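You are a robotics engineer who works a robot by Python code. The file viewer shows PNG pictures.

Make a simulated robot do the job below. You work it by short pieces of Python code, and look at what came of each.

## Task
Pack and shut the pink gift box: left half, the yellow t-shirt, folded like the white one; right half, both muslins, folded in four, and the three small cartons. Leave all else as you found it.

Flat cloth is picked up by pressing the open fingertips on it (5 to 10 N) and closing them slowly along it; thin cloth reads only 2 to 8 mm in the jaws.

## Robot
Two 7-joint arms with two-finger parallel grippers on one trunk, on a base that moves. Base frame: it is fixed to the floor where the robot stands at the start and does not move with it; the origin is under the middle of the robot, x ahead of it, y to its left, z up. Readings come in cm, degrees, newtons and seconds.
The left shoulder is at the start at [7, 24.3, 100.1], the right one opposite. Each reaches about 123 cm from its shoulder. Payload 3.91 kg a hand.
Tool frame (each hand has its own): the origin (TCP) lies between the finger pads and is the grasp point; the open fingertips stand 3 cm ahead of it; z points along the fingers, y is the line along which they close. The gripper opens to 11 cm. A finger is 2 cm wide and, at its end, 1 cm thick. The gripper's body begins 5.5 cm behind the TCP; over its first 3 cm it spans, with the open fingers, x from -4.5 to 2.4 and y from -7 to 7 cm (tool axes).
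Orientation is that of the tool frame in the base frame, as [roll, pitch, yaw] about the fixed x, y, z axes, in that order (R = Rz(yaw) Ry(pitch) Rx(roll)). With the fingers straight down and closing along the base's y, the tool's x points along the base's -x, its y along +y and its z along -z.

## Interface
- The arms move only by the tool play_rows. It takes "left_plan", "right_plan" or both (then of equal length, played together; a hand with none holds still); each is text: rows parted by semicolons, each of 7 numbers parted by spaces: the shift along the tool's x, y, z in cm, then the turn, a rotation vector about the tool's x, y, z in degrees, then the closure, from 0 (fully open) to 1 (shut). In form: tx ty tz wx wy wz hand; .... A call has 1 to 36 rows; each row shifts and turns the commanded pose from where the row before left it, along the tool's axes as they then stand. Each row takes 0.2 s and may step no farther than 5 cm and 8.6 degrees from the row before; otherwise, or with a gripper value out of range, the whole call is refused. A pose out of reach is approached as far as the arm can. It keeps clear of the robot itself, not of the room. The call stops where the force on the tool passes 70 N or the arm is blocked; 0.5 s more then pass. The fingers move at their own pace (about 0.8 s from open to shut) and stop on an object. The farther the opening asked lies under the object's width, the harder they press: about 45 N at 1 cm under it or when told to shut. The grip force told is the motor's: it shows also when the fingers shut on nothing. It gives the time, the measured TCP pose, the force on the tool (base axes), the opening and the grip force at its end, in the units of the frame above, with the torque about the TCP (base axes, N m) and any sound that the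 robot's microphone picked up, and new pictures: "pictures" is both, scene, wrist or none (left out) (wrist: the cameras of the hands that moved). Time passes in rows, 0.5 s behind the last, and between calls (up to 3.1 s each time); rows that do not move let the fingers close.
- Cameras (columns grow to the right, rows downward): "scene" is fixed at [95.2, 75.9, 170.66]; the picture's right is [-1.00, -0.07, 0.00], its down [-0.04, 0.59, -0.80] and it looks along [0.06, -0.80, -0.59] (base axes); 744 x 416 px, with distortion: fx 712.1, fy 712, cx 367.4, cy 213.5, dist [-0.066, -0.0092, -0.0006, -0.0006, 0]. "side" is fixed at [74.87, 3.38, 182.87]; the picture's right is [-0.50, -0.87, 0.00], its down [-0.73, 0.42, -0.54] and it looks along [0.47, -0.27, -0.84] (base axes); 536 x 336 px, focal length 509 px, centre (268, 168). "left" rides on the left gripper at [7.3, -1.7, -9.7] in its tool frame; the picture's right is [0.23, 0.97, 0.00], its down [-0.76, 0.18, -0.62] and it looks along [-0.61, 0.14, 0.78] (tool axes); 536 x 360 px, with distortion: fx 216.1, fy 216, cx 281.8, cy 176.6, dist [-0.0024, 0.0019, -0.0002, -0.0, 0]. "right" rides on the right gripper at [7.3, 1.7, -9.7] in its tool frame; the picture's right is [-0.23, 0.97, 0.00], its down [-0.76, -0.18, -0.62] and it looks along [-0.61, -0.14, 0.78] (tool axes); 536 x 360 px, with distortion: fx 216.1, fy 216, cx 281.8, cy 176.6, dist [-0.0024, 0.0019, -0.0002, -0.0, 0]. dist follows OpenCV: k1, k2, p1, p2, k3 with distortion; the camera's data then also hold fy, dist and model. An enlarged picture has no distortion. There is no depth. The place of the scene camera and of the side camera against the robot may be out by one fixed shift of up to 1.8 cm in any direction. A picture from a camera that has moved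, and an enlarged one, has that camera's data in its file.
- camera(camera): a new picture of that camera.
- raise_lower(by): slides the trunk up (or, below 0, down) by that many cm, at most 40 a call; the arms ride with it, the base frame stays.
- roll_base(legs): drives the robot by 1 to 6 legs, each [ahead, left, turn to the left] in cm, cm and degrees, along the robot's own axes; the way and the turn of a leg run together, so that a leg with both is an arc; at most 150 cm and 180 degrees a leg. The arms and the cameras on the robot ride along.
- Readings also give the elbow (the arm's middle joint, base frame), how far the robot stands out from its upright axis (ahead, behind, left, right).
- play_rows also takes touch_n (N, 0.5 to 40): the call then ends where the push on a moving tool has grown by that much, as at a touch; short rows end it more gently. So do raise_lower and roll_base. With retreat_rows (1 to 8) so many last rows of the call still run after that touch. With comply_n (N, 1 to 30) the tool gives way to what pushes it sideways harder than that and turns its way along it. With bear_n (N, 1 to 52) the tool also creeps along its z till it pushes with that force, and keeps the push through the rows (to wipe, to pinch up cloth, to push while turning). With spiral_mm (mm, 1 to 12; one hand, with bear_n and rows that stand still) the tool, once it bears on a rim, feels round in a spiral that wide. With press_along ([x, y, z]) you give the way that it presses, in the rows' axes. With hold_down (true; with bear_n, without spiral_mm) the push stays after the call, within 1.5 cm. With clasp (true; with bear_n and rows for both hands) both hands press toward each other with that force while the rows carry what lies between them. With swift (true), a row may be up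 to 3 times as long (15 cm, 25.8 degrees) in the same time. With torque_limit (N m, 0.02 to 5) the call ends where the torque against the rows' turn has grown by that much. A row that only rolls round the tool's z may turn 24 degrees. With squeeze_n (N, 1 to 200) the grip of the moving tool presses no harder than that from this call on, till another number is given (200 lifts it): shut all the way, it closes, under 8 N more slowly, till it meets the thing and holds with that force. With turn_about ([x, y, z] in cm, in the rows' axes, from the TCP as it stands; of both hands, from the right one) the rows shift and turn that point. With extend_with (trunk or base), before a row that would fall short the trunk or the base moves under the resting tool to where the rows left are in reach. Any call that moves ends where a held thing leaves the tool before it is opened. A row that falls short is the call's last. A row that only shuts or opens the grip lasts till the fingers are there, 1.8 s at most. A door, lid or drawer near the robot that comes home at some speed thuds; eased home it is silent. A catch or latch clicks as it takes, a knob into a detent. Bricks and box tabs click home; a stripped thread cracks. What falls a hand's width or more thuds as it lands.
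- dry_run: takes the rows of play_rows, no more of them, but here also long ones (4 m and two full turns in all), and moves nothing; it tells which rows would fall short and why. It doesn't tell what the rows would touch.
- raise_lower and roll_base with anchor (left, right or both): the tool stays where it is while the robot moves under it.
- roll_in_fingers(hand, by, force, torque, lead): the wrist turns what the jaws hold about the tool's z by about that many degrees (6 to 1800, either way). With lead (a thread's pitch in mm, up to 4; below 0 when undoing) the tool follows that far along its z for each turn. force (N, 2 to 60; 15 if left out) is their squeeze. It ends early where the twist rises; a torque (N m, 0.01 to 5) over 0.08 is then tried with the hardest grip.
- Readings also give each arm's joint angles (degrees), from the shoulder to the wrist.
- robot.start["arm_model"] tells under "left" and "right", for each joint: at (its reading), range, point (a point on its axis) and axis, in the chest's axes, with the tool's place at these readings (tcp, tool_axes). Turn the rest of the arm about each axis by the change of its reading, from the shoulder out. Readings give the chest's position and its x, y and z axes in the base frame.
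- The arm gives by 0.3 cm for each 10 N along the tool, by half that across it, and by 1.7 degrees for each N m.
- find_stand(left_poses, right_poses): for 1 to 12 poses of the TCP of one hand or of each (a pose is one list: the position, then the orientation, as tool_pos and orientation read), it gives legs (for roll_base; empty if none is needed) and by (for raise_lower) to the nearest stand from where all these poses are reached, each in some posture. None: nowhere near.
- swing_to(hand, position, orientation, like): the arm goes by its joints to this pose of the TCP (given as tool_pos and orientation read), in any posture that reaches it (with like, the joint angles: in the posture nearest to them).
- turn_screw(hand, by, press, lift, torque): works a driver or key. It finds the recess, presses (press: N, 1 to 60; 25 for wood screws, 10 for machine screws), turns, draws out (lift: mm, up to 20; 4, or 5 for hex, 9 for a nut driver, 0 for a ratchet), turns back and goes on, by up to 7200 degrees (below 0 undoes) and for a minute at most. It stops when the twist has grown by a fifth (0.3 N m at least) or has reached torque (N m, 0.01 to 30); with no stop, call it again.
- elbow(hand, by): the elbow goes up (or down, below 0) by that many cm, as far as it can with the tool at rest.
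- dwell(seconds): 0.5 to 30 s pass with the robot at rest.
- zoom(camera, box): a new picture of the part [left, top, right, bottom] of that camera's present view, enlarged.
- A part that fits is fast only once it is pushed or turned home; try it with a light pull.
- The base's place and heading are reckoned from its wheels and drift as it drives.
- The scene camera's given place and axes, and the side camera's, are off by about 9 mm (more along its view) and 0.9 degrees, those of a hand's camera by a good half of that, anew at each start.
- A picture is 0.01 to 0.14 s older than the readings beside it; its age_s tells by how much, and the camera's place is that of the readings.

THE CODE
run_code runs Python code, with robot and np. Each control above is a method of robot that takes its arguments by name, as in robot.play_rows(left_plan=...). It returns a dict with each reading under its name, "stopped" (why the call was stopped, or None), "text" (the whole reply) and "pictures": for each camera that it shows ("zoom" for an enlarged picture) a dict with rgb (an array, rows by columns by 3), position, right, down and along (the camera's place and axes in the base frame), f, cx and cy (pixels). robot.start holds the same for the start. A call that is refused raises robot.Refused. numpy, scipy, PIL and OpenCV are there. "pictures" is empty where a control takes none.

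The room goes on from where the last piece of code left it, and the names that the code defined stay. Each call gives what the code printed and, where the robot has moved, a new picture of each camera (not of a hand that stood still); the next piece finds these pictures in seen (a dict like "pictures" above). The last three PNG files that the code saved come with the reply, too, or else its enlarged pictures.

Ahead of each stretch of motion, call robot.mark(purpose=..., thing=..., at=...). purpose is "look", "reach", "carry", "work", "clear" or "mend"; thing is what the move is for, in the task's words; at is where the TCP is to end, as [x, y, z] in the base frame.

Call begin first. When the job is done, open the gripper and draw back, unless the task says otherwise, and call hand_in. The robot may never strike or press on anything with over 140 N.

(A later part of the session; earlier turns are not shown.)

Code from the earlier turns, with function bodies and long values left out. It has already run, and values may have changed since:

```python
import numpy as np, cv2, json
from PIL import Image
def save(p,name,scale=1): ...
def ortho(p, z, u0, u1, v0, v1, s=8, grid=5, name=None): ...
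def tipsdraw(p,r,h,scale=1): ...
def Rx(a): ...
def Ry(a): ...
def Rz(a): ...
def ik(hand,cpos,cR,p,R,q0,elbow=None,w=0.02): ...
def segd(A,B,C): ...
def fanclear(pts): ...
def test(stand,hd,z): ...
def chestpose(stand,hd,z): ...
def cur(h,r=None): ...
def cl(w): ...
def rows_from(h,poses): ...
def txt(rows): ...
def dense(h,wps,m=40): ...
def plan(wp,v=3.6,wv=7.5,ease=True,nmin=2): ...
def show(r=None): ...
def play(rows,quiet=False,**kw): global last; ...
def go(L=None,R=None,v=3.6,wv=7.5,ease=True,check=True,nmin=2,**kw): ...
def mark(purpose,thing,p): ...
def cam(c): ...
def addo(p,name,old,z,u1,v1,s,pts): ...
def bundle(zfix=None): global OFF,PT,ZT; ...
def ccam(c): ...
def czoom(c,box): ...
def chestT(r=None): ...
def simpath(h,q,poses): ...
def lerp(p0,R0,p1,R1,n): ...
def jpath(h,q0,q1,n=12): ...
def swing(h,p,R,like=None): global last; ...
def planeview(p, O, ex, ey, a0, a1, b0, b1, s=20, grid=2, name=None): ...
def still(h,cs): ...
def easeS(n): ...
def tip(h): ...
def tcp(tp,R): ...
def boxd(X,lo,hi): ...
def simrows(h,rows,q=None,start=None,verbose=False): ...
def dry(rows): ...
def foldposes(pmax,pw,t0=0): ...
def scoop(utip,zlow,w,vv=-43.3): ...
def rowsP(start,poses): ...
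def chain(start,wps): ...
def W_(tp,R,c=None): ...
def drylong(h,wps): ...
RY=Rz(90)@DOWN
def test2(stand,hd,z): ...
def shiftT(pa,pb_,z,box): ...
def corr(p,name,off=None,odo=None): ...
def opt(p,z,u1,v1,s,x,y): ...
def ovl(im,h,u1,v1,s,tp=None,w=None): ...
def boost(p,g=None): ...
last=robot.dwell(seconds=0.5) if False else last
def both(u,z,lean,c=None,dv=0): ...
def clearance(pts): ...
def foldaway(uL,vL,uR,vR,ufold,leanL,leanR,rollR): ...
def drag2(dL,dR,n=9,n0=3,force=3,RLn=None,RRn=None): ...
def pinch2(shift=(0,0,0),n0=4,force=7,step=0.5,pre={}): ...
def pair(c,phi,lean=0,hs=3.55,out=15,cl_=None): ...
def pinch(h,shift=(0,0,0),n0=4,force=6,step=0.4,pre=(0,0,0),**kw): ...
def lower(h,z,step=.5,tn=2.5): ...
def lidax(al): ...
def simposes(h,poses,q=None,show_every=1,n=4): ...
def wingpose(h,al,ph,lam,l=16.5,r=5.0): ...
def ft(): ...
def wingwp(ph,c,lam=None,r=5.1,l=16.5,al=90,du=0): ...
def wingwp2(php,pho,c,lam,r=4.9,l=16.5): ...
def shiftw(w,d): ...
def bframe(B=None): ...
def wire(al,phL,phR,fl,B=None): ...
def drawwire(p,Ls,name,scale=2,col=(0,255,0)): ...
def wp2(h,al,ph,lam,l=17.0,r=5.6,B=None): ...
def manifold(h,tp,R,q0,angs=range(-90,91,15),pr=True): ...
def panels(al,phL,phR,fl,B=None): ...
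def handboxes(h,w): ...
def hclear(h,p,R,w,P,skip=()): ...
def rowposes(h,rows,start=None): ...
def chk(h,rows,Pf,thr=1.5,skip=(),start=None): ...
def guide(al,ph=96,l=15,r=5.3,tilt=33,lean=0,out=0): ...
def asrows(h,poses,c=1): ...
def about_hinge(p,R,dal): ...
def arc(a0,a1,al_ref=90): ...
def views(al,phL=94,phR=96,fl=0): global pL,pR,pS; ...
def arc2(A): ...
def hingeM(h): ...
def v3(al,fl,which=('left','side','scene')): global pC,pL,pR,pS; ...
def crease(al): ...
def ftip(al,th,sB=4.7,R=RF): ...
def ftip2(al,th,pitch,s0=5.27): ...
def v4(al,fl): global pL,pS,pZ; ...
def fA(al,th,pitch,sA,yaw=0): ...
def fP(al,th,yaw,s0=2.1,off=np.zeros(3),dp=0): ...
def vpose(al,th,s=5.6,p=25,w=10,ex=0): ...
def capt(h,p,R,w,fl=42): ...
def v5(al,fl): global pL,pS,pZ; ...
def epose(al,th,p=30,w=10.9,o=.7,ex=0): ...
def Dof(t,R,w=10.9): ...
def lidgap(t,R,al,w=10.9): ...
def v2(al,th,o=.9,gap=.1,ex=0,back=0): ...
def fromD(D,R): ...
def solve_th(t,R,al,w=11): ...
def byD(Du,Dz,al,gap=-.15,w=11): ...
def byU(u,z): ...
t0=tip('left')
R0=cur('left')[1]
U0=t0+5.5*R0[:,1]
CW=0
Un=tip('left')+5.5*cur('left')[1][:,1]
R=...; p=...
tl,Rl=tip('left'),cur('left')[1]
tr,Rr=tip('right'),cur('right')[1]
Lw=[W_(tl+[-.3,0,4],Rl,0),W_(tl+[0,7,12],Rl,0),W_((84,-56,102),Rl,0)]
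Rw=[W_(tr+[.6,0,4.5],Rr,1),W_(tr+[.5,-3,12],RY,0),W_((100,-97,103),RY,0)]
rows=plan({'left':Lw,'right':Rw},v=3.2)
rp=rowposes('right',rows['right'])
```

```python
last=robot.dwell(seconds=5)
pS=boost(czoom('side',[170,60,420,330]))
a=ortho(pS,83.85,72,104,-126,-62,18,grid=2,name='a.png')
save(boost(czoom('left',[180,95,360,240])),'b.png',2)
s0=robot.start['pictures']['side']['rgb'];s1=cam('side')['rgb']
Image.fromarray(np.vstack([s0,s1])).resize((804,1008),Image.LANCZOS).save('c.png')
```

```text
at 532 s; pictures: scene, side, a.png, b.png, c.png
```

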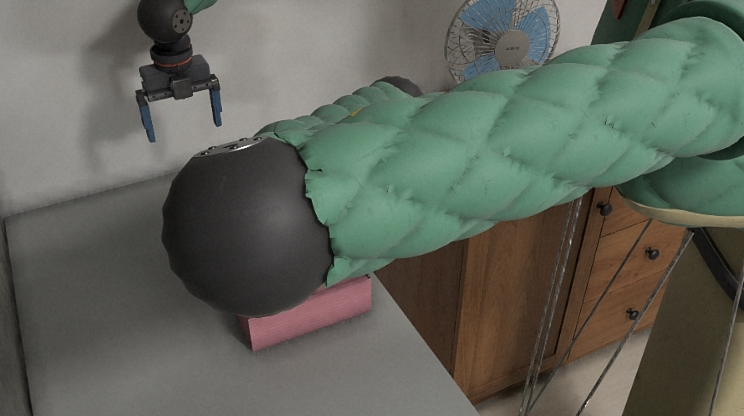

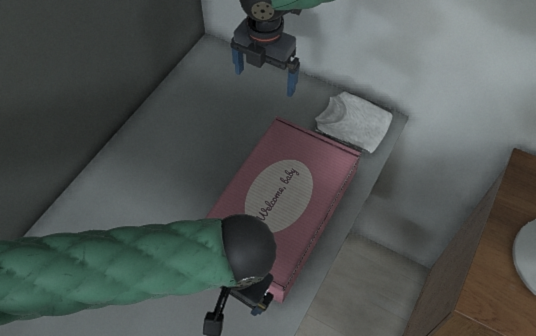

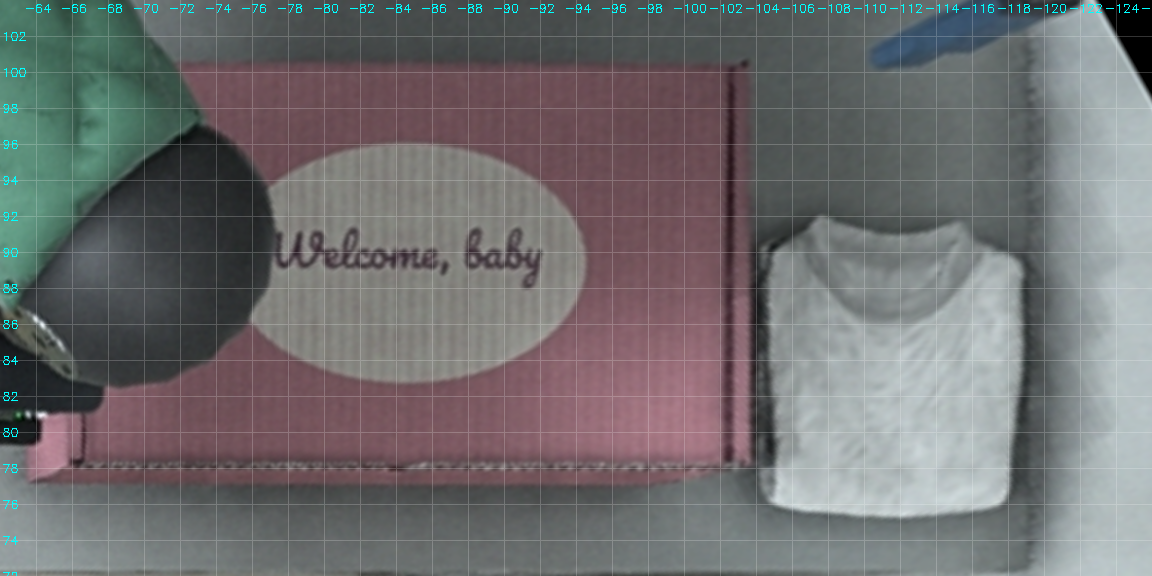

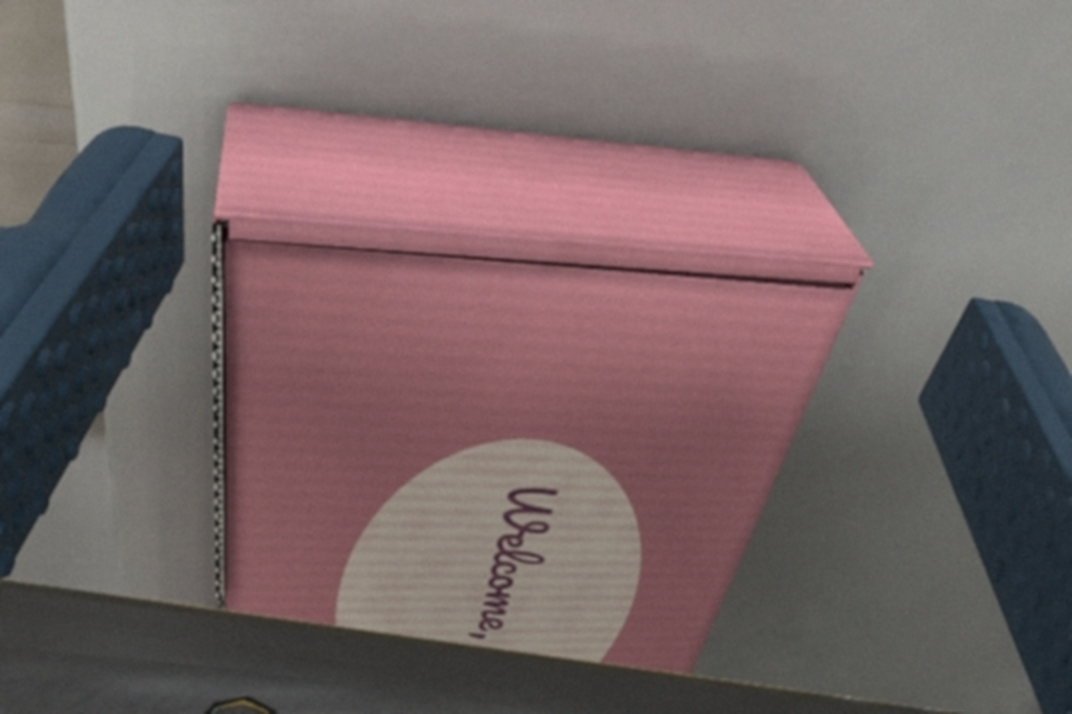

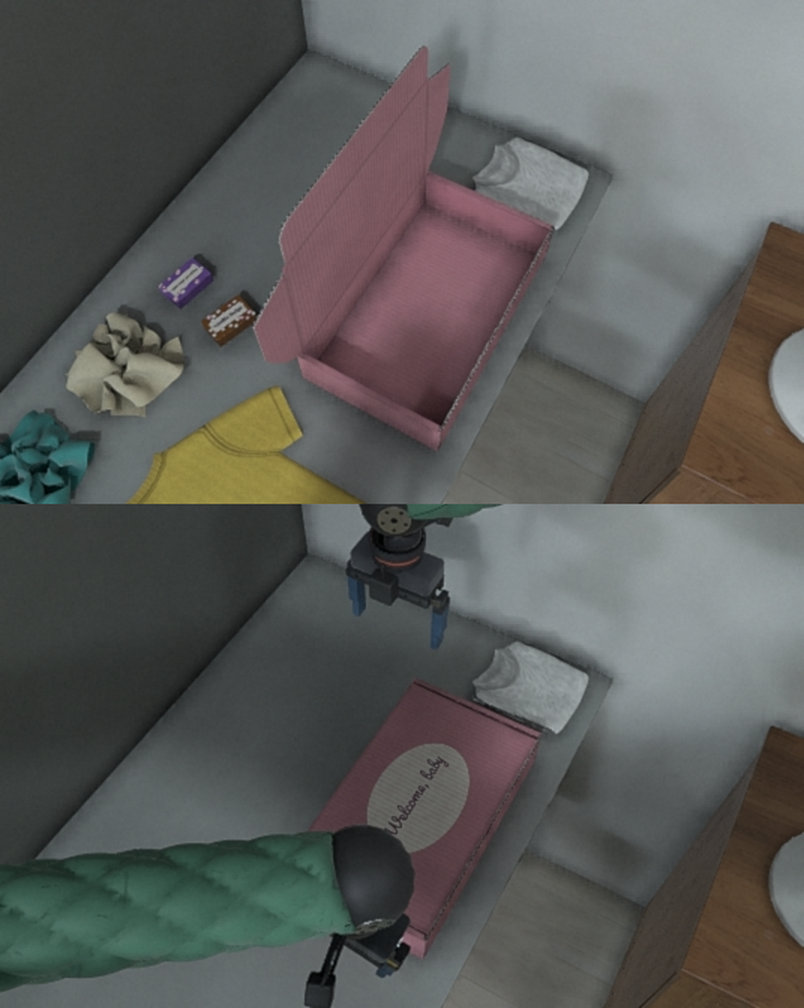

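Request:
hand_in()

```text
Handed in.
```

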